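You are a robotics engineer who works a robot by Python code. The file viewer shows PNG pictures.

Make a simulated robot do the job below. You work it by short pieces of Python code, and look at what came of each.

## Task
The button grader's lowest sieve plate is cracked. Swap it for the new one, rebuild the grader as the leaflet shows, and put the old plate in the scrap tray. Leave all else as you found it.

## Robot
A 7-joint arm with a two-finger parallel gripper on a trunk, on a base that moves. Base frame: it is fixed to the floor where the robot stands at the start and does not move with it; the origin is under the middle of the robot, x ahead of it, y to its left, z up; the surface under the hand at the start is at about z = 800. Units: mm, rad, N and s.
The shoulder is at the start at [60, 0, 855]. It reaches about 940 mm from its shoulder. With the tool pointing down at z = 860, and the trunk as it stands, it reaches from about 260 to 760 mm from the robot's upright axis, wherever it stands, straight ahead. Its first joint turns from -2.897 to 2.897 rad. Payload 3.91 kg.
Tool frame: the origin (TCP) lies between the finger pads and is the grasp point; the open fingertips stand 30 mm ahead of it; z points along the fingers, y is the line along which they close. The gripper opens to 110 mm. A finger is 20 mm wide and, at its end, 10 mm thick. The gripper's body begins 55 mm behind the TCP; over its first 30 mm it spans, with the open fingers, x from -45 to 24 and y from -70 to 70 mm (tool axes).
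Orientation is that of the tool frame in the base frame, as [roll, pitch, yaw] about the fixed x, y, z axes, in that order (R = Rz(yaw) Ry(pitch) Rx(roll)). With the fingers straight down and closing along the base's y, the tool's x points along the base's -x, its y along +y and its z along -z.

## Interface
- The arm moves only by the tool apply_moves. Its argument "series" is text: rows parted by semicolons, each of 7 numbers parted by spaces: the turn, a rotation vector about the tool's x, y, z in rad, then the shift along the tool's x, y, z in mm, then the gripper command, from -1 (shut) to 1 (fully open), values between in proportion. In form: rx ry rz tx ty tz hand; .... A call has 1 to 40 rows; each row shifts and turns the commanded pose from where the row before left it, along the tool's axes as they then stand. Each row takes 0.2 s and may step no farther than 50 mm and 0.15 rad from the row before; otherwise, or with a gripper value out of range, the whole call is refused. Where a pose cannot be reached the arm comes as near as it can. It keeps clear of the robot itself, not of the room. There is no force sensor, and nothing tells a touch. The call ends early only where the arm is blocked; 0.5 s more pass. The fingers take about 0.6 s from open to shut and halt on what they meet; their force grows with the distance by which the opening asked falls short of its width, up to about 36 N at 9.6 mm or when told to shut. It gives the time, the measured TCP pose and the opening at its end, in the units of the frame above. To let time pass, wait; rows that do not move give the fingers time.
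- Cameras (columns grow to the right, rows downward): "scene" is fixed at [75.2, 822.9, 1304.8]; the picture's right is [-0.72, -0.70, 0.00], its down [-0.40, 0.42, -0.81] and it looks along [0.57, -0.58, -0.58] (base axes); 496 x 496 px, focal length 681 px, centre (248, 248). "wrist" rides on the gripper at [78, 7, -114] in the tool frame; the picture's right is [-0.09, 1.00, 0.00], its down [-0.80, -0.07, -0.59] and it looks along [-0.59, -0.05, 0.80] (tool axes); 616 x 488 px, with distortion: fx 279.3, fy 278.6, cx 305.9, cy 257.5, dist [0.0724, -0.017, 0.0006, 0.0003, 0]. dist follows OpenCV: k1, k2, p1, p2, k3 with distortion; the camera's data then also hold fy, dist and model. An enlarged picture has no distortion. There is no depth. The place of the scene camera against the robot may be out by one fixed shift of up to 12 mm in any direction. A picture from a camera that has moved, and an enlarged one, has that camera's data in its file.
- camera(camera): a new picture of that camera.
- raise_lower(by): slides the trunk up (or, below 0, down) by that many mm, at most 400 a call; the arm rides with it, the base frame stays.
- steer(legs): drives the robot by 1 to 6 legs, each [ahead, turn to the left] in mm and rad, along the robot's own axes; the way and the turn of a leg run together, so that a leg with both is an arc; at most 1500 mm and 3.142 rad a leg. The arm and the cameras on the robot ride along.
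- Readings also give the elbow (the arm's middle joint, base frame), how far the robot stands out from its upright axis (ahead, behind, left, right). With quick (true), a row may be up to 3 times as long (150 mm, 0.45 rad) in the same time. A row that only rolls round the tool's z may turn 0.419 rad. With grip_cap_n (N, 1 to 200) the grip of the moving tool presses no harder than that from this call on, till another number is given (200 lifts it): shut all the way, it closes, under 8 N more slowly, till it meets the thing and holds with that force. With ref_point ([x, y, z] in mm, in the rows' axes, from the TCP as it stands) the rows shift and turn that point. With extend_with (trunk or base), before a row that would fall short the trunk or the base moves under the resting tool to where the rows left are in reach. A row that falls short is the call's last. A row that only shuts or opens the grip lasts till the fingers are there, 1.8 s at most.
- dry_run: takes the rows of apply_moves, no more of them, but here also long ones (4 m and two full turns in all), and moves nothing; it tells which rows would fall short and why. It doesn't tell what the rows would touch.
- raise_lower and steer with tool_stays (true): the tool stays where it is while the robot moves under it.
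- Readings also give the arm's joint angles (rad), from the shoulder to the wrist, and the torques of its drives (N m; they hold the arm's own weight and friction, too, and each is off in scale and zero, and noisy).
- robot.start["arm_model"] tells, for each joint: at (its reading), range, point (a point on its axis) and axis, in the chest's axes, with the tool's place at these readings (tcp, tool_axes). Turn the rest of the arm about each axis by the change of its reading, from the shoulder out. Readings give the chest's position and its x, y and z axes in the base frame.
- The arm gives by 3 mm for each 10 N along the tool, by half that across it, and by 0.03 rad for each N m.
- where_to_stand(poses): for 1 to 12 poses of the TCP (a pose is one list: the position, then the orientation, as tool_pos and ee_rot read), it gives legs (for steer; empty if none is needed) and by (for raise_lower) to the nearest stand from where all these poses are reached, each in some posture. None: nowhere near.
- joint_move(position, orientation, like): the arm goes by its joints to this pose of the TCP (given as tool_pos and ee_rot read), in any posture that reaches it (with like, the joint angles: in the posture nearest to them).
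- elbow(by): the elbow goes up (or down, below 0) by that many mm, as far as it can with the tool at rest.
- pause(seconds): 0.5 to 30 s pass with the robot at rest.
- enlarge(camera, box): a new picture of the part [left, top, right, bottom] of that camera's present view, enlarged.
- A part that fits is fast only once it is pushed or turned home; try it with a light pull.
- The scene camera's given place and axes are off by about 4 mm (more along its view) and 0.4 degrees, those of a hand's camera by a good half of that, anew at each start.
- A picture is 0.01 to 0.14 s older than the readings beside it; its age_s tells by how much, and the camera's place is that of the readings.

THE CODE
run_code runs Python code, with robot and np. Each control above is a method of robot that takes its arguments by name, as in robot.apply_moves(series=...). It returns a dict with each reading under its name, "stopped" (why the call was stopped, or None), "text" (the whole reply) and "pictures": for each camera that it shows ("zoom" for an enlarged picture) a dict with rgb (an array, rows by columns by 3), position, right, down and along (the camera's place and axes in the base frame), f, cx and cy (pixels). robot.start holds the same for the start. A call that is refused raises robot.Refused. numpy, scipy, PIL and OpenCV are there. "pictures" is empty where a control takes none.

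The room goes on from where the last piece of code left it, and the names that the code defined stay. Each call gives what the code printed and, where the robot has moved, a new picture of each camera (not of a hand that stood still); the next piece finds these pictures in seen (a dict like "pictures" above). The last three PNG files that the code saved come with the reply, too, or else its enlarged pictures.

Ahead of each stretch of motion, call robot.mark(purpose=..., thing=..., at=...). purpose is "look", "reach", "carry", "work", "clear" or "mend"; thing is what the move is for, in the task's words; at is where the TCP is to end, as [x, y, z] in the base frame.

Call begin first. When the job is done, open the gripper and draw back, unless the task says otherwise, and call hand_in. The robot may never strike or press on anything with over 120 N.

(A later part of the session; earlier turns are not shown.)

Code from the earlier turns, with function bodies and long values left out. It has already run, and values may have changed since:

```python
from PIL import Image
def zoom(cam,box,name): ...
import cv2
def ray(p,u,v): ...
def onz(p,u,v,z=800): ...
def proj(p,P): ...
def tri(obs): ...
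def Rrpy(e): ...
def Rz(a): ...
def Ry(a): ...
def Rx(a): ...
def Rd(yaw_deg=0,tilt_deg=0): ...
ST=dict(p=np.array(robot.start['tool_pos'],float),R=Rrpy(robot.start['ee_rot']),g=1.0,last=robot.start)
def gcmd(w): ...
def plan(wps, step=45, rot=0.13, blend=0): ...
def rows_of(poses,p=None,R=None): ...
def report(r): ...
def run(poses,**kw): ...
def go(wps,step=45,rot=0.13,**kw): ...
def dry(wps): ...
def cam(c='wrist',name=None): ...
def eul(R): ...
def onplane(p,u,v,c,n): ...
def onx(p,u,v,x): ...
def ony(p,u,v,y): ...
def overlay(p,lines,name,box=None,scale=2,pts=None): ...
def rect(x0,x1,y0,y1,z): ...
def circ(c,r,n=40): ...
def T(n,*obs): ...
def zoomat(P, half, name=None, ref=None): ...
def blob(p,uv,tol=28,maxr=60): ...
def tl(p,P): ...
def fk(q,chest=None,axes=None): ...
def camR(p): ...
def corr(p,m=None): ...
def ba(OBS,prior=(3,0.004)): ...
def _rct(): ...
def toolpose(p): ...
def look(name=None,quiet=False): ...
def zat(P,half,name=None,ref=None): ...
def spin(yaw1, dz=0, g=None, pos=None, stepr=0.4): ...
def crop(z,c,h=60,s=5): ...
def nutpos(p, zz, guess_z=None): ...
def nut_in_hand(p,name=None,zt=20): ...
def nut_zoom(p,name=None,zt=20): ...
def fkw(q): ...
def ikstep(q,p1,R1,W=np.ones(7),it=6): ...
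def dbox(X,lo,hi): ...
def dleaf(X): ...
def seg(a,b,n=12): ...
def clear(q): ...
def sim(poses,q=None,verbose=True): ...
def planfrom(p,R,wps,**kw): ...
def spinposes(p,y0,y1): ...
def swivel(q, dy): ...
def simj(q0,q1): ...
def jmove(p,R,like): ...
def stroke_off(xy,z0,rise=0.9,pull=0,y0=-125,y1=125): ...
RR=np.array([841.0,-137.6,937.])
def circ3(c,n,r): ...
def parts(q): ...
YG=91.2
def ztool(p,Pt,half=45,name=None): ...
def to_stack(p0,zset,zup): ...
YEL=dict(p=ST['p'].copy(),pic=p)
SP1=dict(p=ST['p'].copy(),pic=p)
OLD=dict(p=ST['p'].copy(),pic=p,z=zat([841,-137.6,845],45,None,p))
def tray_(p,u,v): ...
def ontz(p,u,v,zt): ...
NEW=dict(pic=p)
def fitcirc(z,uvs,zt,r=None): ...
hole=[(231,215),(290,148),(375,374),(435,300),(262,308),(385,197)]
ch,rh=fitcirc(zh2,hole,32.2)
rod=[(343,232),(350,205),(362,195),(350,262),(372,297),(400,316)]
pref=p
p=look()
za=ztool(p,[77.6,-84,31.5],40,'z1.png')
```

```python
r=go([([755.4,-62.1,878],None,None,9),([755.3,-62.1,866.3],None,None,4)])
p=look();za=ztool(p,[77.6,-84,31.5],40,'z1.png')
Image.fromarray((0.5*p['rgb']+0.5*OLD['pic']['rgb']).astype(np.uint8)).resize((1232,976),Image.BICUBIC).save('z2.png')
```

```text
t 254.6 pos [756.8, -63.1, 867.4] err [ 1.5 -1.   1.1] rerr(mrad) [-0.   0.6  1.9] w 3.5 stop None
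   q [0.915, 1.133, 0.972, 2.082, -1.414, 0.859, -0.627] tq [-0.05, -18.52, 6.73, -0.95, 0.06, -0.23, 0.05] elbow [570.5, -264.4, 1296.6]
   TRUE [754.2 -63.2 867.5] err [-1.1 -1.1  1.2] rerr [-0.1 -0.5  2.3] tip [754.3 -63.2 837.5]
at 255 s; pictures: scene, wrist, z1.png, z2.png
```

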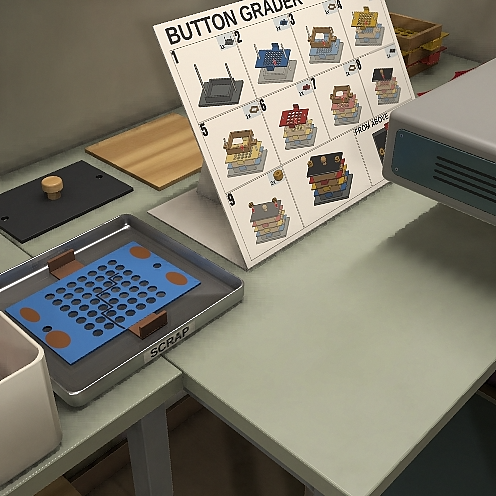

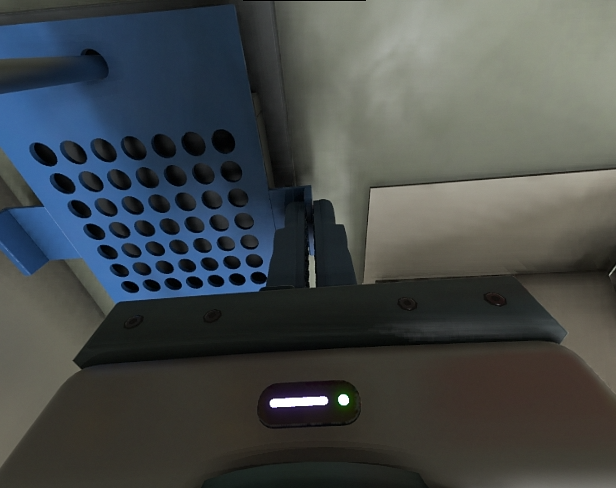

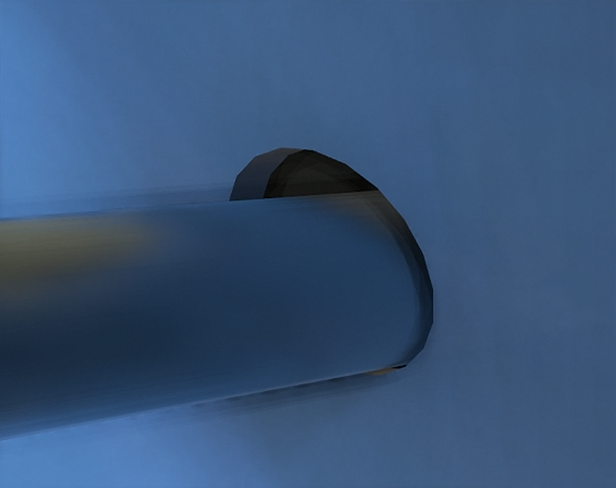

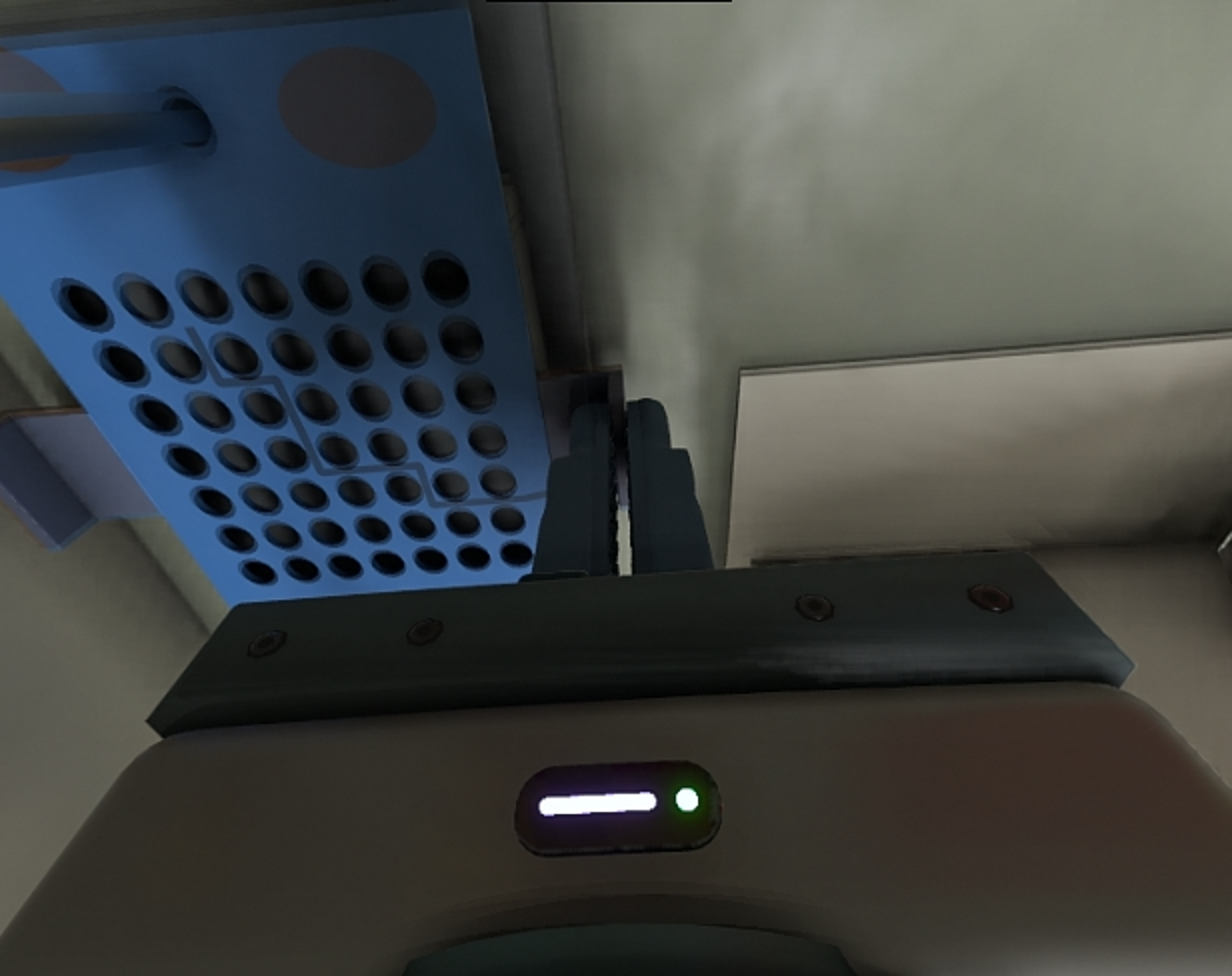

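```python
robot.mark(purpose='clear',thing='new sieve plate',at=[755,-62,900])
r=go([(ST['p']+[0,0,-0.7],None,None),(None,None,gcmd(14))]) if False else go([(ST['p']+[0,0,-0.7],None,None)])
r=go([(None,None,gcmd(14))])
r=go([([755.5,-62,898],None,None,16)])
p=look('z1.png');NEW['after']=p
robot.mark(purpose='reach',thing='lowest spacer',at=list(SP1['park']))
wp=[([754,-120,925],None,gcmd(18)),([744,-300,945],None,None),([741.8,-371.8,926],None,None,20)]
q,w=sim(plan(wp));assert min(v[0] for v in w.values())>12
r=go(wp);p=look();z=ztool(p,[0,0,45],60,'z2.png')
def shift_tool(p,pref,uvs,zt,win=14):
    # how the parked part lies against a reference picture: template match of a few patches, in the tool frame
    g0=cv2.cvtColor(pref['rgb'],cv2.COLOR_RGB2GRAY).astype(np.float32);g1=cv2.cvtColor(p['rgb'],cv2.COLOR_RGB2GRAY).astype(np.float32)
    out=[]
    for u,v in uvs:
        T_=g0[v-win:v+win+1,u-win:u+win+1];u0,v0=max(u-win-14,0),max(v-win-14,0)
        m=cv2.matchTemplate(g1[v0:v+win+15,u0:u+win+15],T_,cv2.TM_CCOEFF_NORMED);j,i=np.unravel_index(m.argmax(),m.shape)
        out.append((u0+i+win,v0+j+win,round(float(m.max()),2)))
    return out
```

```text
t 255.2 pos [754.4, -61.6, 866.7] err [-0.9  0.5  1.1] rerr(mrad) [ 1.  -0.6  1.9] w 3.5 stop None
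   q [0.913, 1.133, 0.97, 2.086, -1.417, 0.857, -0.623] tq [-0.58, -17.35, 6.31, -1.39, -0.05, -0.27, 0.14] elbow [572.3, -262.5, 1293.9]
t 255.8 pos [754.6, -61.6, 866.4] err [-0.7  0.5  0.8] rerr(mrad) [ 1.  -0.6  1.9] w 14.2 stop None
   q [0.913, 1.133, 0.97, 2.086, -1.417, 0.855, -0.621] tq [-0.19, -17.41, 6.43, -1.01, 0.02, -0.17, 0.11] elbow [572.3, -262.5, 1293.9]
t 256.9 pos [755.3, -62.4, 899.4] err [-0.2 -0.4  1.4] rerr(mrad) [ 1.  -0.6  1.9] w 14.2 stop None
   q [0.949, 1.077, 1.037, 2.103, -1.339, 0.892, -0.665] tq [-0.16, -16.98, 6.54, -1.61, 0.08, -0.18, 0.03] elbow [557.4, -260.9, 1320.5]
   TRUE [754.  -62.6 899.7] err [-1.5 -0.6  1.7] rerr [-0.2 -1.6  2. ] tip [754.  -62.6 869.7]
  sim {'leaf': (39, 'body', 0), 'side': (30, 'cam', 10)} jmargin 0.48 q [1.41, 1.17, 1.06, 1.64, -1.16, 1.08, -1.56] elbow [ 425.5 -346.1 1283.5]
t 259.5 pos [737.5, -371.5, 926.6] err [-4.3  0.3  0.6] rerr(mrad) [ 6.1 -2.5  0.8] w 18.5 stop None
   q [1.405, 1.164, 1.063, 1.66, -1.15, 1.066, -1.564] tq [-0.17, -20.96, 7.22, -2.38, -0.03, -0.24, 0.14] elbow [422.0, -349.3, 1285.4]
   TRUE [ 736.4 -371.3  927.1] err [-5.4  0.5  1.1] rerr [ 5.1 -2.6  2.5] tip [ 736.4 -371.1  897.1]
at 260 s; pictures: scene, wrist, z1.png, z2.png
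```

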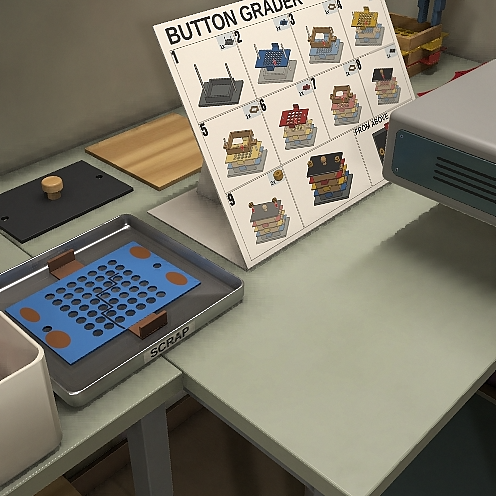

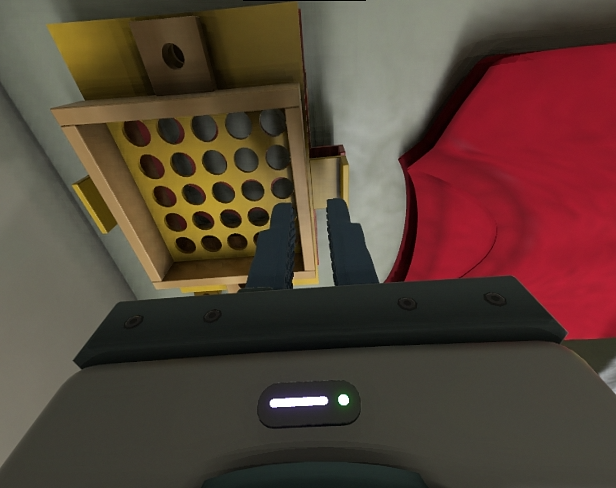

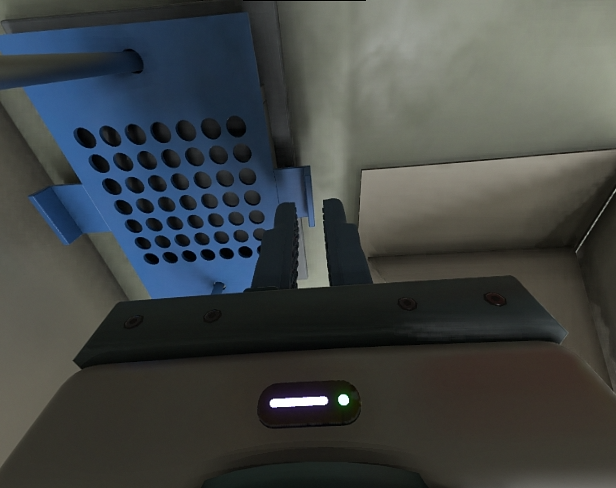

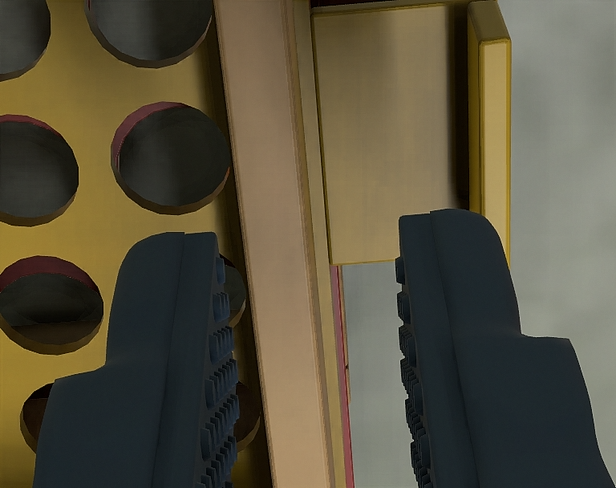

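```python
print(np.mean([ontz(z,*uv,45.5) for uv in [(241,243),(305,240)]],0))
r=go([([744.5,-371.8,914],None,None,7),([744.3,-371.8,890.8],None,None,9)])
p=look();za=ztool(p,[0,0,12],55,'z1.png')
print(np.round(ontz(za,308,244,10),1))
```

```text
[ 0.6 -4.7 45.5]
t 260.9 pos [742.4, -371.2, 889.7] err [-1.9  0.6 -1.1] rerr(mrad) [ 4.1 -2.5  0.8] w 18.5 stop None
   q [1.375, 1.23, 1.021, 1.632, -1.206, 1.03, -1.543] tq [-0.13, -21.28, 7.32, -2.31, -0.03, -0.2, 0.14] elbow [434.9, -352.3, 1264.1]
   TRUE [ 741.8 -371.7  890.9] err [-2.5  0.1  0.1] rerr [ 3.  -3.1  0.9] tip [ 741.8 -371.6  860.9]
[ 1.5 -0.  10. ]
at 261 s; pictures: scene, wrist, z1.png
```

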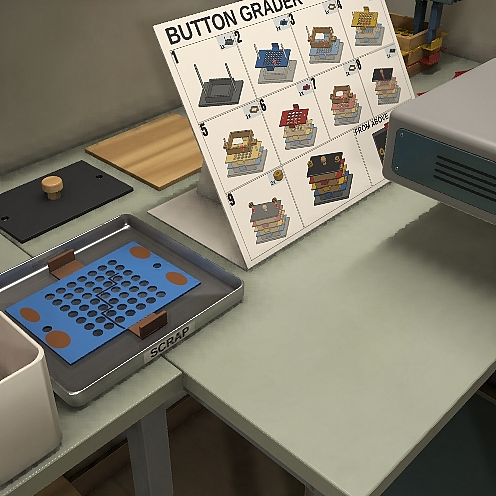

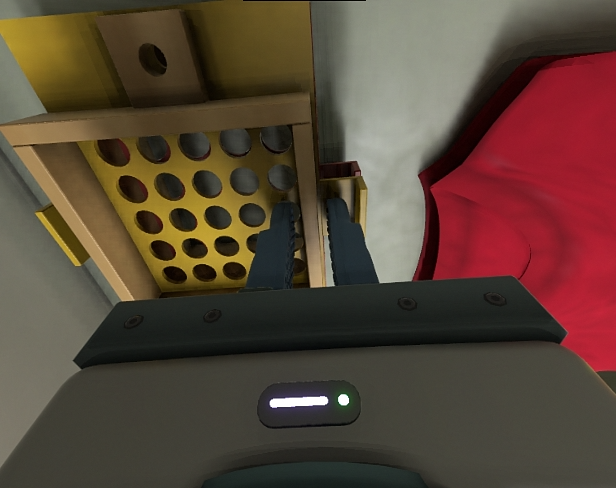

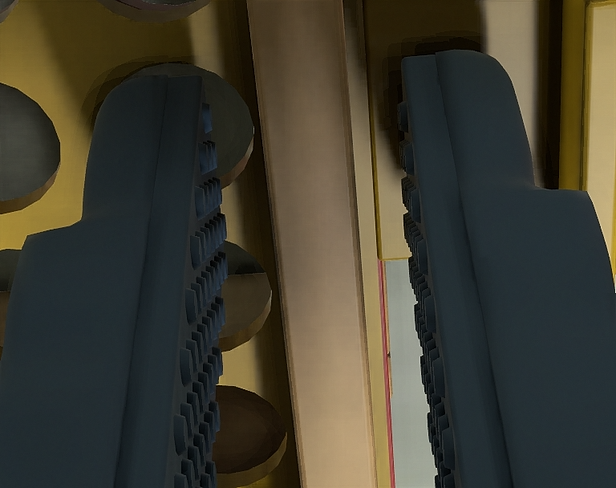

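```python
r=go([(None,None,-1)]);assert 6<r['width']<8
robot.mark(purpose='carry',thing='lowest spacer',at=[782,-61,870])
def from_stack(xy,zh):
    p0=ST['p']
    return [([p0[0],p0[1],p0[2]+14],None,None,7),([p0[0]+3,p0[1]+25,max(p0[2]+45,935)],None,None,30),([xy[0]-14,xy[1]-195,987],None,None,40),([xy[0]-2,xy[1]-22,987],None,None,36),([xy[0],xy[1],984],None,None,8),([xy[0],xy[1],zh],None,None,3)]
wp=from_stack([782.3,-61.8],975.5)
q,w=sim(plan(wp));assert min(v[0] for v in w.values())>12
r=go(wp);assert r['width']>6
p=look();zh=ztool(p,[77.6,-58,27],40,'z1.png')
```

```text
t 261.7 pos [742.3, -371.4, 890.1] err [-2.   0.4 -0.7] rerr(mrad) [-0.   0.6 -1.1] w 6.9 stop None
   q [1.372, 1.227, 1.019, 1.632, -1.206, 1.033, -1.539] tq [-0.41, -20.79, 7.28, -2.68, -0.05, -0.24, 0.09] elbow [432.9, -353.5, 1264.9]
  sim {'leaf': (48, 'body', 11), 'side': (30, 'cam', 0)} jmargin 0.55 q [0.99, 0.97, 1.15, 2.02, -1.11, 0.99, -0.83] elbow [ 540.4 -246.8 1357.2]
t 265.6 pos [782.3, -61.8, 977.5] err [0. 0. 2.] rerr(mrad) [ 0.  -1.6 -1.1] w 0.0 stop None
   q [0.972, 0.958, 1.155, 2.016, -1.107, 0.993, -0.829] tq [-0.49, -16.09, 6.46, -2.69, 0.0, -0.22, 0.11] elbow [540.1, -246.1, 1359.3]
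Traceback (most recent call last):
  File "code93", line 9, in <module>
    r=go(wp);assert r['width']>6
                    ^^^^^^^^^^^^
AssertionError
at 266 s; pictures: scene, wrist
```

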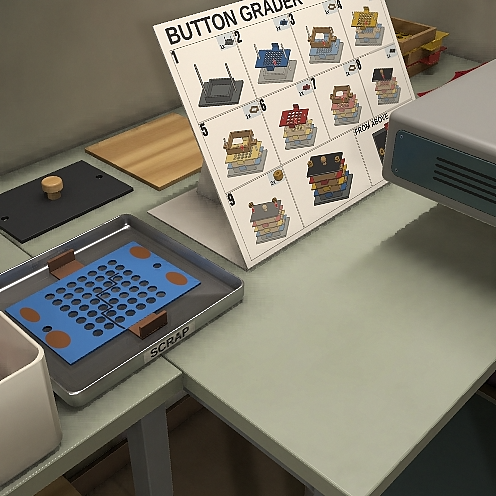

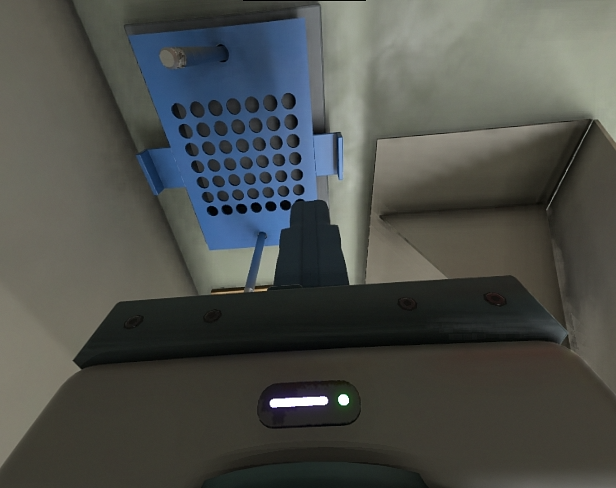

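```python
a=zoom('scene',[385,0,470,85],'z1.png')
Image.fromarray(seen['scene']['rgb']).crop((385,0,470,85)).resize((496,496),Image.BICUBIC).save('z2.png')
print(r['text'])
```

```text
(496, 496, 3)
time_s: 265.6
tool_pos: [782.3, -61.8, 977.5]
ee_rot: [-3.14, 0.0, -1.551]
width: 0.0
joint angles: [0.972, 0.958, 1.155, 2.016, -1.107, 0.993, -0.829]
joint torques: [-0.49, -16.09, 6.46, -2.69, 0.0, -0.22, 0.11]
elbow: [540.1, -246.1, 1359.3]
joints allow a turn about the tool's z of: [5.76, -2.269]
trunk travel left (down, up): [-599.0, 11.0]
robot x, y, heading: [272.5, 5.0, -0.007]
stands out: [567.0, 250.0, 280.0, 329.0]
chest position: [274.7, -0.6, 1152.9]
chest axes: [[1.0, -0.0072, -0.0001], [0.0072, 1.0, 0.0], [0.0001, 0.0, 1.0]]
at 266 s; pictures: z1.png, z2.png
```

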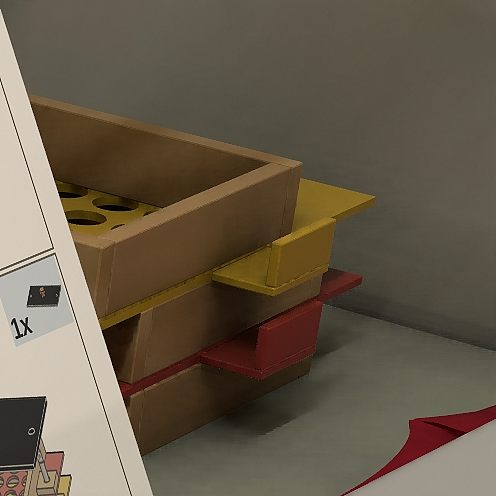

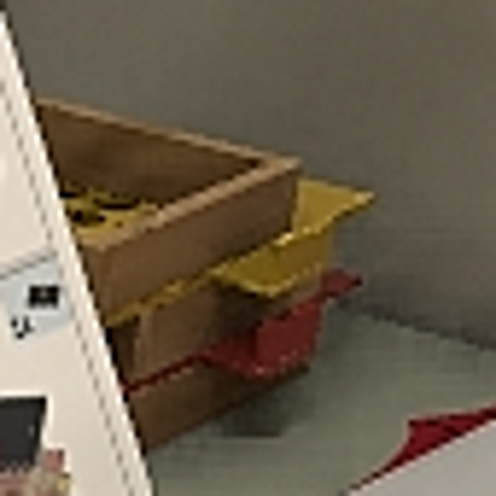

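```python
robot.mark(purpose='mend',thing='lowest spacer (slipped back onto the stack)',at=[743,-350,891])
wp=[([765,-150,978],None,gcmd(20)),([745,-320,960],None,None),([743,-352,940],None,None,15)]
q,w=sim(plan(wp));assert min(v[0] for v in w.values())>12
r=go(wp);p=look()
s1=zoom('wrist',[40,0,340,238],'z1.png');s2=zoom('wrist',[150,160,350,318],'z2.png')
for z in (s1,s2): z['tp'],z['tR']=toolpose(z)
```

```text
sim {'leaf': (45, 'body', 0), 'side': (50, 'cam', 8)} jmargin 0.55 q [1.4, 1.13, 1.07, 1.69, -1.14, 1.07, -1.52] elbow [ 426.5 -339.7 1298.8]
t 267.7 pos [741.6, -356.0, 939.0] err [-1.4 -4.  -1. ] rerr(mrad) [ 2.  -1.6 -0.1] w 20.0 stop None
   q [1.396, 1.136, 1.077, 1.696, -1.141, 1.072, -1.522] tq [-0.59, -20.58, 7.3, -2.36, -0.04, -0.25, 0.13] elbow [426.3, -341.6, 1298.2]
   TRUE [ 740.6 -353.7  938.5] err [-2.4 -1.7 -1.5] rerr [1.1 0.2 1.2] tip [ 740.6 -353.7  908.5]
(488, 616, 3)
(488, 616, 3)
at 268 s; pictures: scene, wrist, z1.png, z2.png
```

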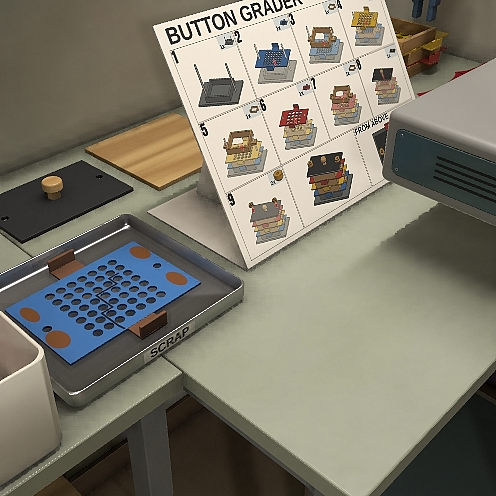

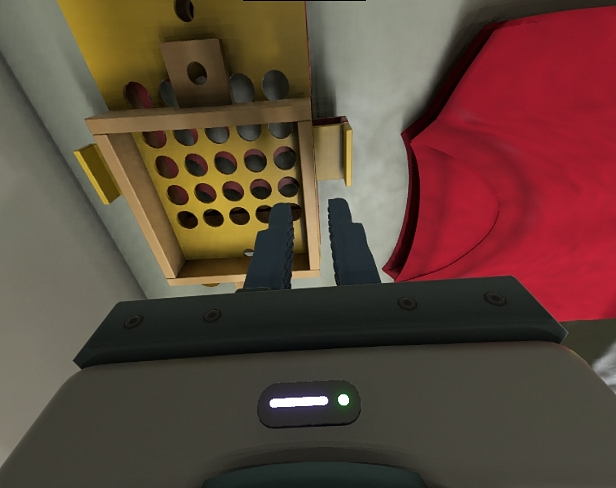

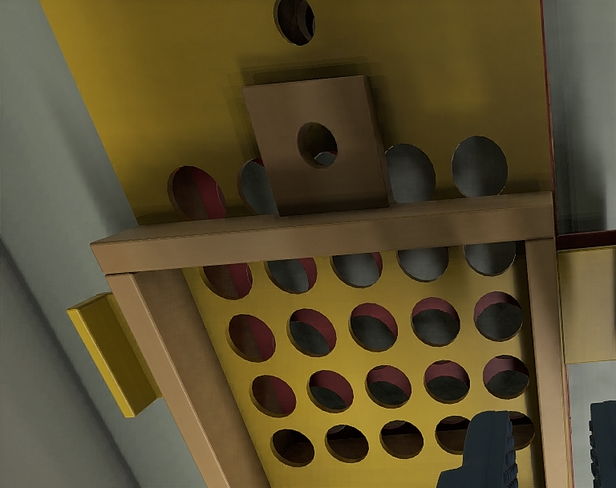

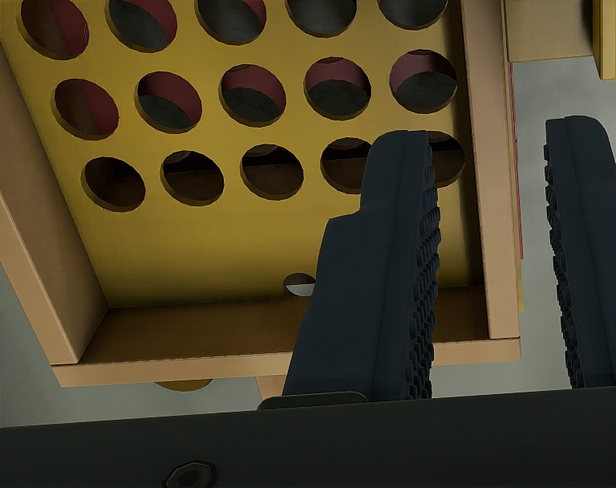

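```python
for zz in (881,):
    A=[onz(corr(s1),*uv,zz) for uv in [(552,194),(91,245),(526,240),(554,238)]];B=[onz(corr(s2),*uv,zz) for uv in [(520,361),(60,387),(491,339),(520,337)]]
    print(np.array(A),np.array(B))
    print('len',np.linalg.norm(A[0]-B[0]),np.linalg.norm(A[0]-A[1]),np.linalg.norm(B[0]-B[1]))
    wc=np.mean([A[2],A[3],B[2],B[3]],0);d=(B[2]+B[3]-A[2]-A[3]);d2=A[1]-A[0]+B[1]-B[0]
    print('wall mid',wc,'rel',wc-p['tp'],'yaw',np.degrees(np.arctan2(d[1],d[0])),np.degrees(np.arctan2(d2[1],d2[0]))+90)
```

```text
[[ 737.2 -408.5  881. ]
 [ 859.5 -404.7  881. ]
 [ 744.6 -398.3  881. ]
 [ 737.2 -398.3  881. ]] [[ 736.5 -283.6  881. ]
 [ 859.3 -282.2  881. ]
 [ 743.6 -291.4  881. ]
 [ 736.2 -291.6  881. ]]
len 124.9276237120683 122.37966635013122 122.72793556590928
wall mid [ 740.4 -344.9  881. ] rel [ -0.2   8.8 -57.5] yaw 90.51659352901369 91.21086827343743
at 268 s; pictures: none, as the robot has not moved
```

```python
r=go([([743,-345.0,915],Rd(91.0),None,12),([743,-345.0,889.8],None,None,9)])
p=look()
r=go([(None,None,-1)]);assert 6<r['width']<8
pg=look()
robot.mark(purpose='carry',thing='lowest spacer',at=[782,-61,870])
r=go([([743,-345.0,910],None,None,7)]);assert r['width']>6
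p=look()
Image.fromarray((0.5*p['rgb']+0.5*SP1['up']['rgb']).astype(np.uint8)).resize((1232,976),Image.BICUBIC).save('z2.png')
```

```text
t 269.4 pos [743.8, -344.9, 890.1] err [0.8 0.1 0.3] rerr(mrad) [ 0.  -1.6  2.3] w 20.0 stop None
   q [1.358, 1.203, 1.011, 1.7, -1.218, 1.002, -1.468] tq [0.12, -20.89, 7.2, -2.06, -0.05, -0.26, 0.11] elbow [439.5, -348.2, 1272.6]
   TRUE [ 740.5 -346.7  889.6] err [-2.5 -1.7 -0.2] rerr [-2.  -0.   5.6] tip [ 740.5 -346.8  859.6]
t 269.9 pos [743.8, -345.2, 889.8] err [ 0.8 -0.2  0. ] rerr(mrad) [-0.   0.6 -2.7] w 6.8 stop None
   q [1.358, 1.203, 1.011, 1.7, -1.216, 1.002, -1.464] tq [-0.18, -20.47, 7.31, -2.14, -0.03, -0.17, 0.12] elbow [440.3, -347.5, 1269.1]
   TRUE [ 741.  -346.5  889. ] err [-2.  -1.5 -0.8] rerr [-0.8 -0.7 -0.8] tip [ 741.  -346.5  859. ]
t 271.0 pos [742.4, -345.6, 910.5] err [-0.6 -0.6  0.5] rerr(mrad) [-0.   0.6 -1.7] w 6.8 stop None
   q [1.368, 1.166, 1.031, 1.712, -1.182, 1.023, -1.477] tq [-0.19, -20.13, 7.53, -2.89, 0.07, -0.17, 0.06] elbow [434.4, -345.5, 1286.8]
   TRUE [ 740.7 -345.4  909.9] err [-2.3 -0.4 -0.1] rerr [2.2 1.7 0.3] tip [ 740.7 -345.4  879.9]
at 271 s; pictures: scene, wrist, z2.png
```

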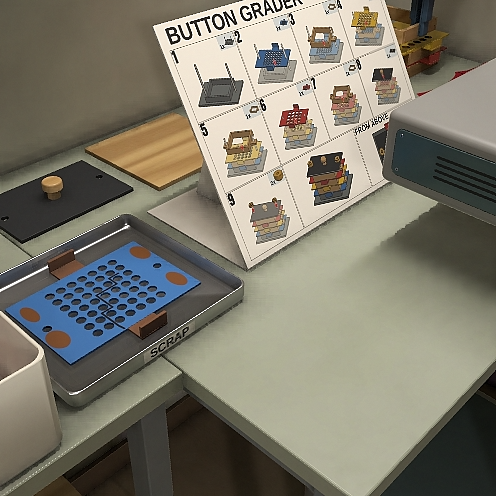

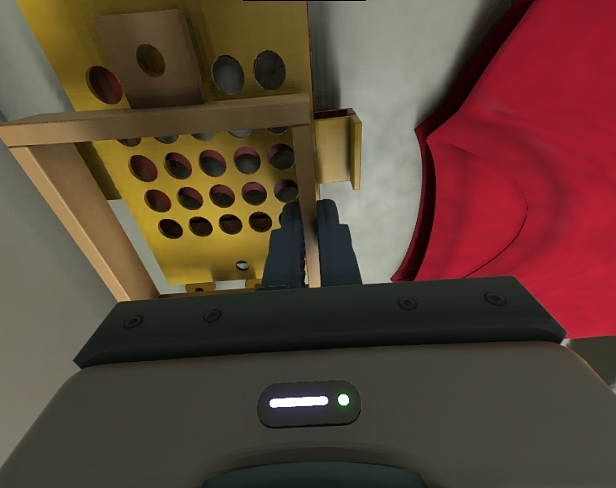

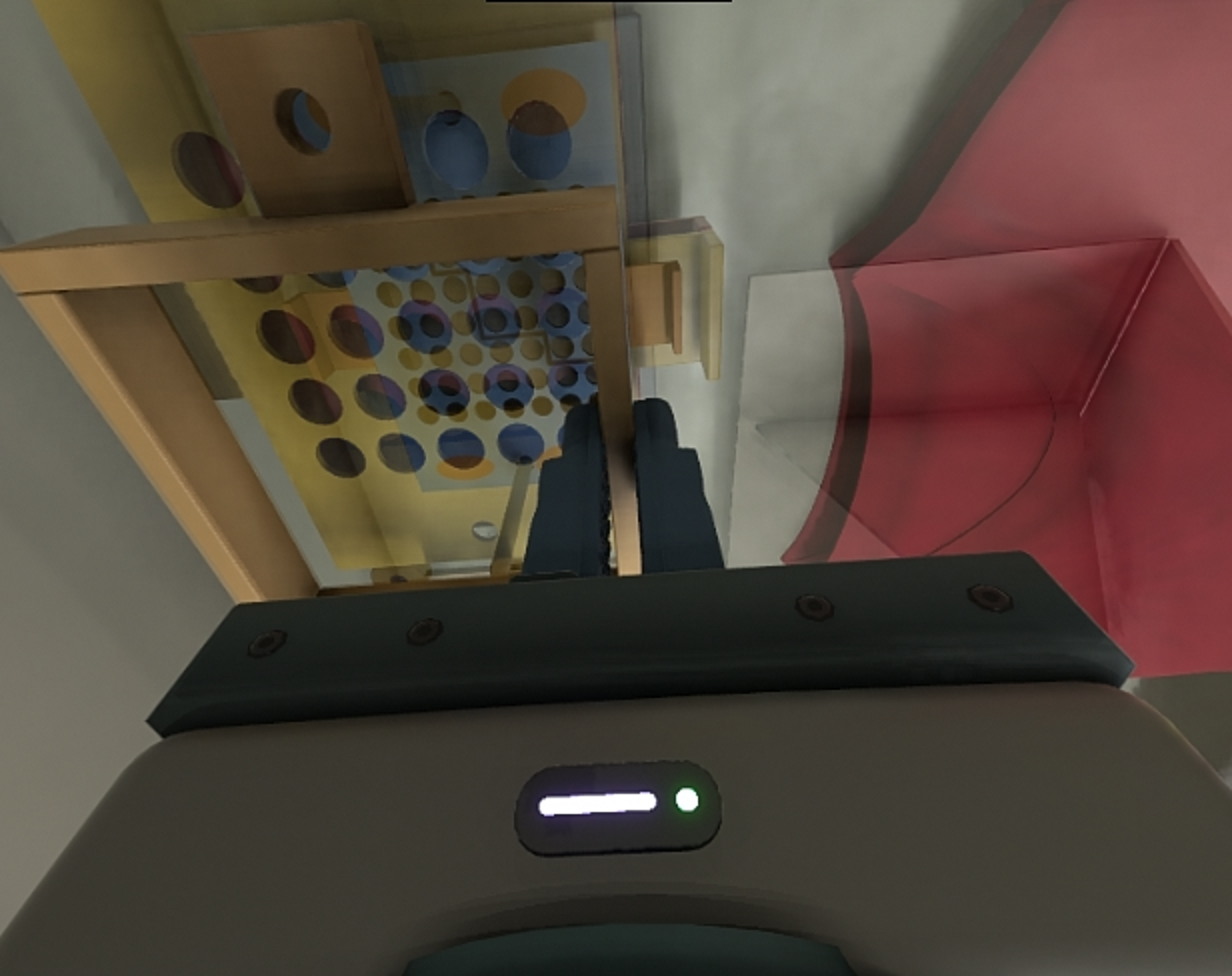

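```python
def carry_back(xy,zh,wmin):
    p0=ST['p'].copy()
    r=go([([p0[0]+1,p0[1]+6,975],None,None,22)]);assert r['width']>wmin,'lost on lift'
    wp=[([p0[0]+8,p0[1]+50,987],Rd(YG),None,25),([xy[0]-3,xy[1]-30,987],None,None,36),([xy[0],xy[1],984],None,None,10),([xy[0],xy[1],zh],None,None,3)]
    q,w=sim(plan(wp));assert min(v[0] for v in w.values())>12
    r=go(wp);assert r['width']>wmin,'lost on the way'
    return r
r=carry_back([782.3,-62.2],974.0,6)
p=look();zh=ztool(p,[77.6,-58,27],40,'z1.png')
```

```text
t 271.9 pos [742.2, -338.7, 973.4] err [-1.8  0.3 -1.6] rerr(mrad) [-0.   0.6 -2.7] w 6.8 stop None
   q [1.407, 1.068, 1.121, 1.731, -1.089, 1.1, -1.503] tq [-0.14, -19.06, 7.36, -3.47, 0.1, -0.12, 0.05] elbow [421.4, -329.1, 1320.1]
  sim {'leaf': (47, 'body', 7)} jmargin 0.55 q [0.98, 0.95, 1.14, 2.02, -1.1, 0.98, -0.83] elbow [ 541.1 -243.8 1360.1]
t 275.4 pos [781.1, -61.7, 975.5] err [-1.2  0.5  1.5] rerr(mrad) [-0.   2.6 -6.1] w 6.8 stop None
   q [0.974, 0.965, 1.154, 2.021, -1.115, 0.993, -0.817] tq [0.33, -16.76, 6.7, -2.79, -0.05, -0.25, 0.1] elbow [541.1, -249.0, 1356.7]
   TRUE [780.7 -62.4 975.5] err [-1.6 -0.2  1.5] rerr [-0.4  1.5 -3.7] tip [780.6 -62.5 945.5]
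at 275 s; pictures: scene, wrist, z1.png
```

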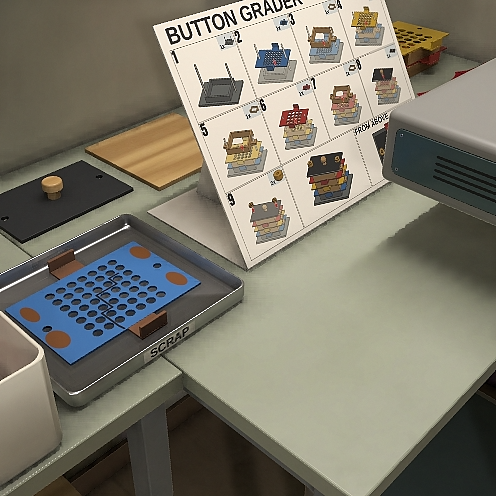

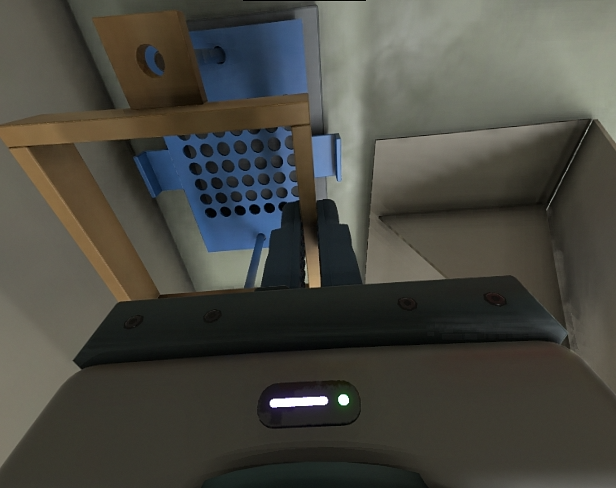

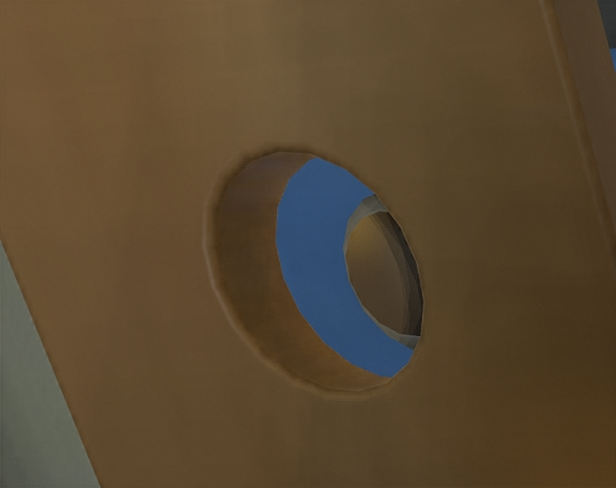

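```python
hb=[(276,235),(283,195),(300,168),(290,295),(340,355),(385,377)]
rod=[(345,258),(355,225),(375,211),(355,295),(385,326),(405,335)]
zt_r=0.5*(p['tp'][2]+r['tool_pos'][2])-936.8
ch_=fitcirc(zh,hb,34,5.15);cr=fitcirc(zh,rod,zt_r,2.96);print(ch_,fitcirc(zh,hb,34),cr,zt_r)
d=cr[0]-ch_[0];dw=ST['R']@np.array([d[0],d[1],0]);print('move',dw)
```

```text
(array([ 76.3, -58. ]), 0.03478604399274765) (array([ 76.3, -57.9]), 5.1774848700429015) (array([ 75.8, -58.7]), 0.03986071291708759) 38.6788780857371
move [0.7 0.5 0. ]
at 275 s; pictures: none, as the robot has not moved
```

```python
def inhand_shift(p,pref,patches,win=12):
    g0=cv2.cvtColor(pref['rgb'],cv2.COLOR_RGB2GRAY).astype(np.float32);g1=cv2.cvtColor(p['rgb'],cv2.COLOR_RGB2GRAY).astype(np.float32)
    out=[]
    for u,v in patches:
        T_=g0[v-win:v+win+1,u-win:u+win+1];u0,v0=max(u-win-8,0),max(v-win-8,0)
        m=cv2.matchTemplate(g1[v0:v+win+9,u0:u+win+9],T_,cv2.TM_CCOEFF_NORMED);j,i=np.unravel_index(m.argmax(),m.shape)
        out.append((int(u0+i+win-u),int(v0+j+win-v),round(float(m.max()),2)))
    return out
pref=p
r=go([([782.6,-61.8,960],Rd(91.35),None,2.5)])
p=look();za=ztool(p,[77.6,-58,27],40,'z1.png');print(inhand_shift(p,pref,[(22,140),(122,287),(130,108)]))
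Image.fromarray((0.5*p['rgb']+0.5*pref['rgb']).astype(np.uint8)).resize((1232,976),Image.BICUBIC).save('z2.png')
```

```text
t 277.0 pos [781.8, -61.7, 960.4] err [-0.8  0.1  0.4] rerr(mrad) [-0.1  2.6  3.2] w 6.8 stop None
   q [0.956, 0.984, 1.124, 2.019, -1.143, 0.972, -0.812] tq [-0.09, -16.75, 6.73, -2.53, -0.07, -0.26, 0.14] elbow [546.4, -248.2, 1350.4]
   TRUE [780.1 -62.1 961. ] err [-2.5 -0.3  1. ] rerr [1.7 0.7 2.6] tip [780.1 -62.  931. ]
[(0, 0, 0.96), (0, 0, 0.99), (0, 0, 0.96)]
at 277 s; pictures: scene, wrist, z1.png, z2.png
```

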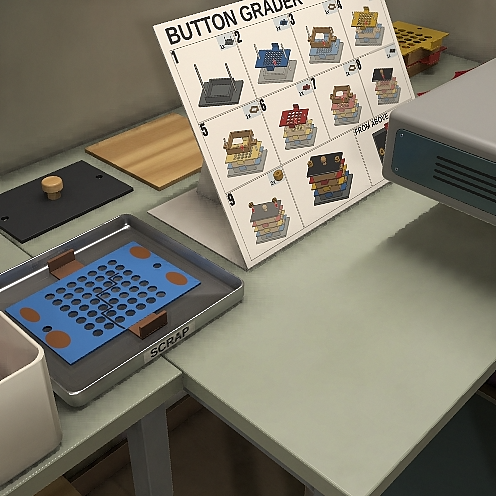

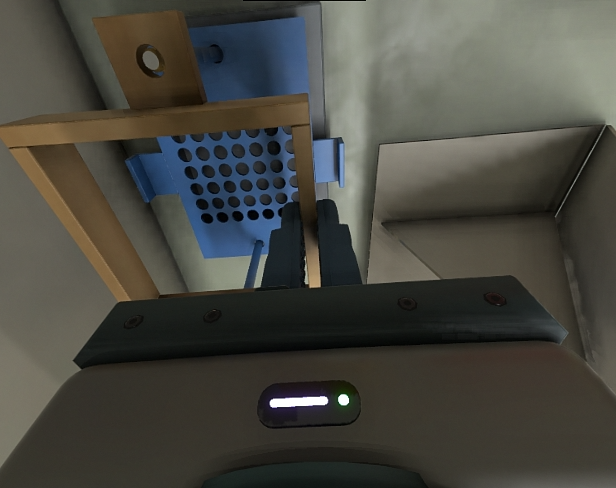

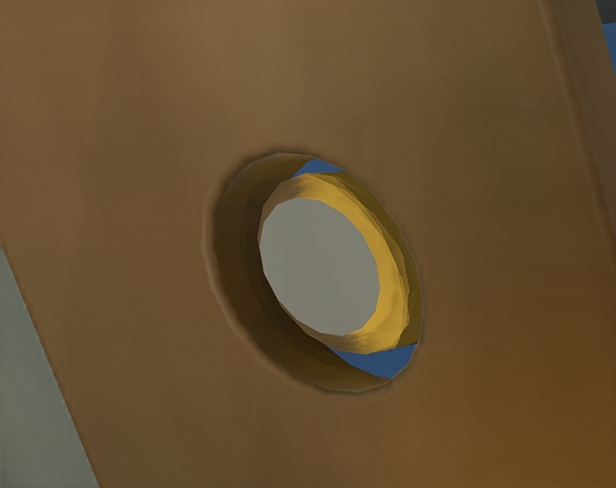

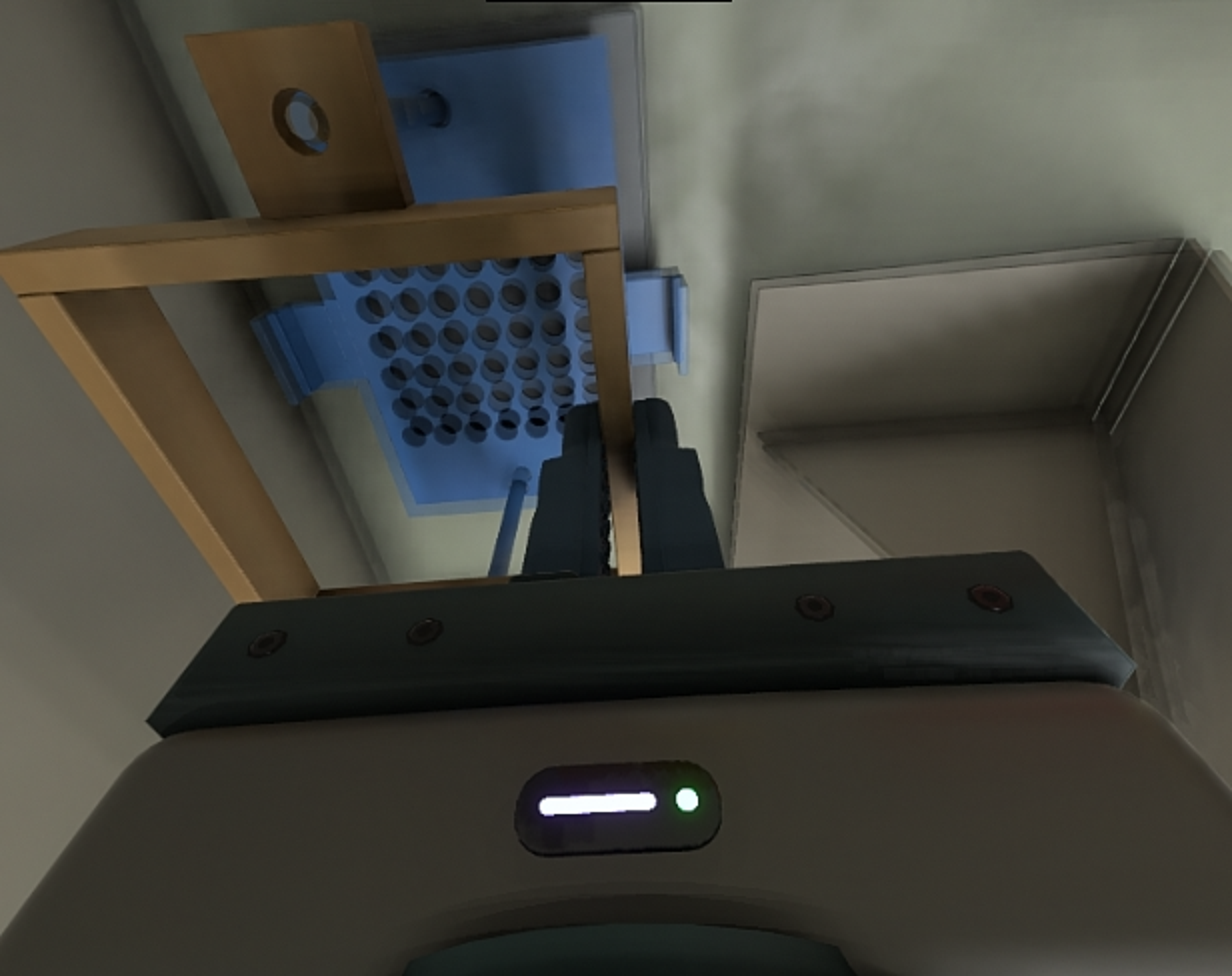

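```python
r=go([([782.1,-61.8,880],Rd(91.25),None,9),([782.0,-61.8,868.2],None,None,4)])
p=look();print(inhand_shift(p,pref,[(22,140),(122,287),(130,108)]))
robot.mark(purpose='clear',thing='lowest spacer',at=[782,-62,905])
r=go([(None,None,gcmd(18))])
r=go([([782,-61.8,905],None,None,18)])
p=look('z1.png')
robot.mark(purpose='reach',thing='yellow sieve plate',at=list(YEL['park']))
wp=[([770,-120,925],Rd(YG),gcmd(15)),([722,-320,935],None,None),([716,-368,921],None,None,20),([715.8,-371.6,914],None,None,8)]
q,w=sim(plan(wp));assert min(v[0] for v in w.values())>12
r=go(wp);p=look();z=ztool(p,[0,0,42],45,'z2.png')
```

```text
t 279.9 pos [780.9, -61.7, 869.1] err [-1.1  0.1  0.9] rerr(mrad) [-0.1  2.6  5. ] w 6.8 stop None
   q [0.862, 1.127, 0.951, 2.0, -1.34, 0.857, -0.698] tq [-0.49, -17.93, 6.41, -1.9, 0.03, -0.15, 0.06] elbow [582.5, -250.7, 1298.0]
   TRUE [779.8 -60.8 867.4] err [-2.2  1.  -0.8] rerr [-0.4  2.4  5.8] tip [779.7 -60.8 837.4]
[(0, 0, 0.98), (0, 0, 0.93), (8, -1, 0.67)]
t 280.7 pos [780.8, -62.0, 868.6] err [-1.2 -0.2  0.4] rerr(mrad) [ 0.  -0.6 -0. ] w 18.0 stop None
   q [0.862, 1.127, 0.948, 2.0, -1.342, 0.853, -0.691] tq [-0.44, -17.81, 6.51, -1.73, 0.08, -0.08, 0.09] elbow [582.5, -250.7, 1298.0]
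t 281.7 pos [781.1, -60.7, 907.0] err [-0.9  1.1  2. ] rerr(mrad) [ 0.  -0.6 -0. ] w 18.0 stop None
   q [0.894, 1.056, 1.009, 2.019, -1.253, 0.887, -0.738] tq [-0.11, -17.28, 6.46, -1.97, 0.07, -0.15, 0.05] elbow [566.5, -247.6, 1321.3]
   TRUE [779.4 -61.7 908.4] err [-2.6  0.1  3.4] rerr [ 1.1 -0.7 -2.3] tip [779.4 -61.6 878.4]
  sim {'leaf': (55, 'body', 1), 'side': (30, 'cam', 10)} jmargin 0.55 q [1.44, 1.14, 1.01, 1.72, -1.15, 1.0, -1.57] elbow [ 411.8 -345.2 1294.5]
t 284.4 pos [714.9, -371.4, 916.1] err [-0.9  0.2  2.1] rerr(mrad) [ 0.  -0.6  0.9] w 14.7 stop None
   q [1.436, 1.134, 1.016, 1.724, -1.148, 1.004, -1.562] tq [-0.24, -20.49, 7.23, -2.38, -0.04, -0.26, 0.12] elbow [411.4, -348.2, 1295.0]
   TRUE [ 712.9 -371.   915. ] err [-2.9  0.6  1. ] rerr [ 1.5 -0.   1.2] tip [ 712.9 -371.   885. ]
at 284 s; pictures: scene, wrist, z1.png, z2.png
```

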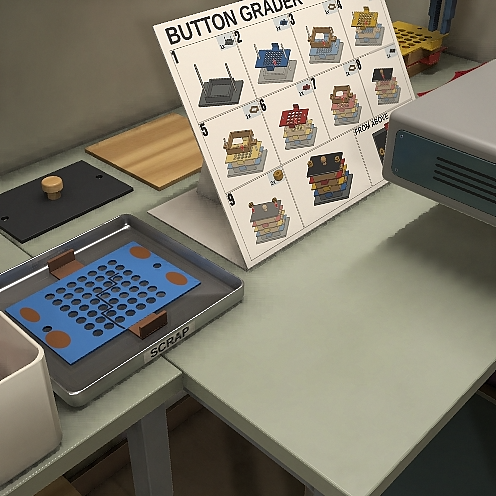

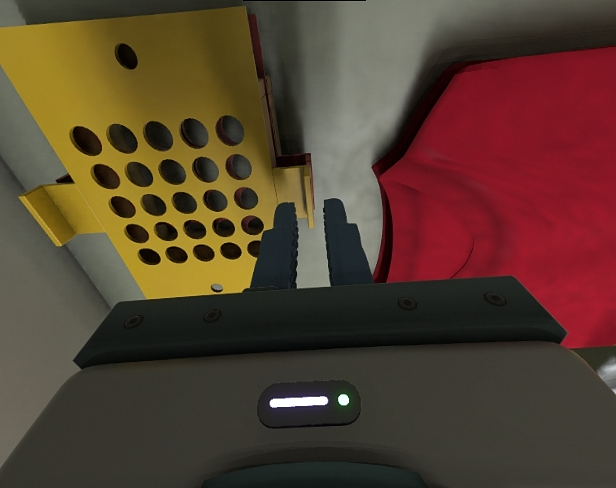

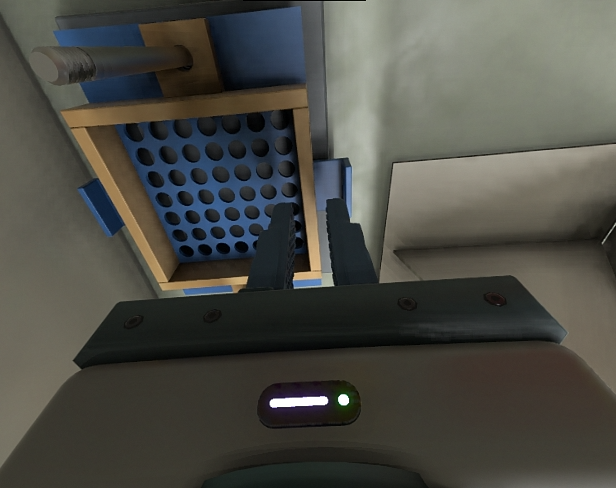

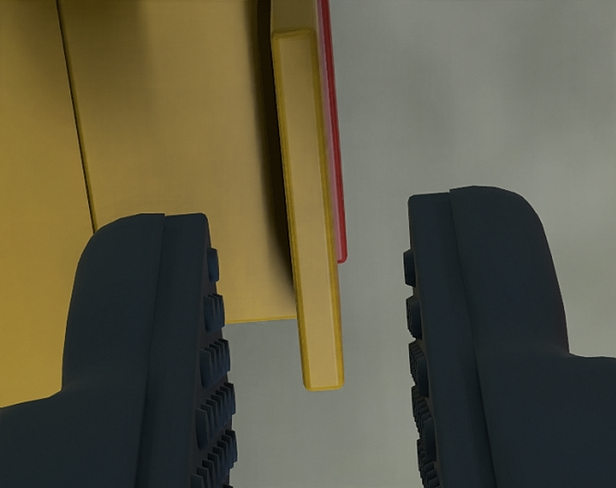

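```python
lip=np.mean([ontz(z,*uv,45.3) for uv in [(272,34),(317,29),(344,387),(304,390)]],0);print(lip)
dw=ST['R']@np.array([lip[0],lip[1],0])
r=go([(np.array([ST['p'][0]+dw[0]*0.7,ST['p'][1]+dw[1]*0.7,886.3]),None,None,9)])
p=look()
r=go([(None,None,-1)]);assert 2.5<r['width']<5
pg=look()
robot.mark(purpose='carry',thing='yellow sieve plate',at=[756,-62,894])
r=carry_back([756.2,-61.6],974.0,2.5)
p=look();zh=ztool(p,[77.6,-84,31.5],40,'z1.png')
```

```text
[ 1.  -0.2 45.3]
t 285.7 pos [715.4, -373.9, 886.8] err [-0.6 -1.6  0.5] rerr(mrad) [ 0.  -0.6  0.9] w 14.6 stop None
   q [1.419, 1.192, 0.983, 1.705, -1.203, 0.976, -1.543] tq [0.3, -20.46, 6.91, -2.18, 0.0, -0.21, 0.09] elbow [415.0, -353.7, 1274.7]
   TRUE [ 713.7 -373.4  886.6] err [-2.3 -1.1  0.3] rerr [ 1.6 -1.3  0.3] tip [ 713.7 -373.3  856.6]
t 286.2 pos [715.4, -374.0, 886.8] err [-0.6 -1.7  0.5] rerr(mrad) [ 0.  -1.6 -2.1] w 3.3 stop None
   q [1.421, 1.192, 0.983, 1.707, -1.203, 0.974, -1.541] tq [-0.38, -20.19, 6.89, -2.46, 0.05, -0.08, 0.08] elbow [415.0, -353.7, 1274.7]
   TRUE [ 713.7 -373.6  886.7] err [-2.3 -1.3  0.4] rerr [ 1.6 -1.8 -0.1] tip [ 713.7 -373.5  856.7]
t 287.7 pos [717.2, -366.6, 975.6] err [ 0.2 -0.3  0.6] rerr(mrad) [-1.1  3.6 -0.1] w 3.3 stop None
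   q [1.468, 1.051, 1.1, 1.733, -1.066, 1.086, -1.588] tq [-0.58, -19.44, 7.31, -3.64, 0.06, -0.19, 0.06] elbow [400.3, -331.5, 1329.1]
  sim {'leaf': (21, 'body', 8), 'side': (58, 'cam', 0)} jmargin 0.46 q [1.01, 0.9, 1.12, 2.1, -1.09, 0.92, -0.82] elbow [ 526.8 -239.9 1377.9]
t 291.3 pos [756.2, -63.2, 974.3] err [ 0.  -1.6  0.3] rerr(mrad) [-1.1  3.6 -0.1] w 3.3 stop None
   q [0.995, 0.897, 1.126, 2.103, -1.089, 0.922, -0.815] tq [0.3, -16.41, 6.32, -2.89, -0.08, -0.31, 0.12] elbow [530.2, -242.6, 1377.2]
   TRUE [755.3 -61.3 974. ] err [-0.9  0.3  0. ] rerr [0.3 2.3 0.6] tip [755.2 -61.3 944. ]
at 291 s; pictures: scene, wrist, z1.png
```

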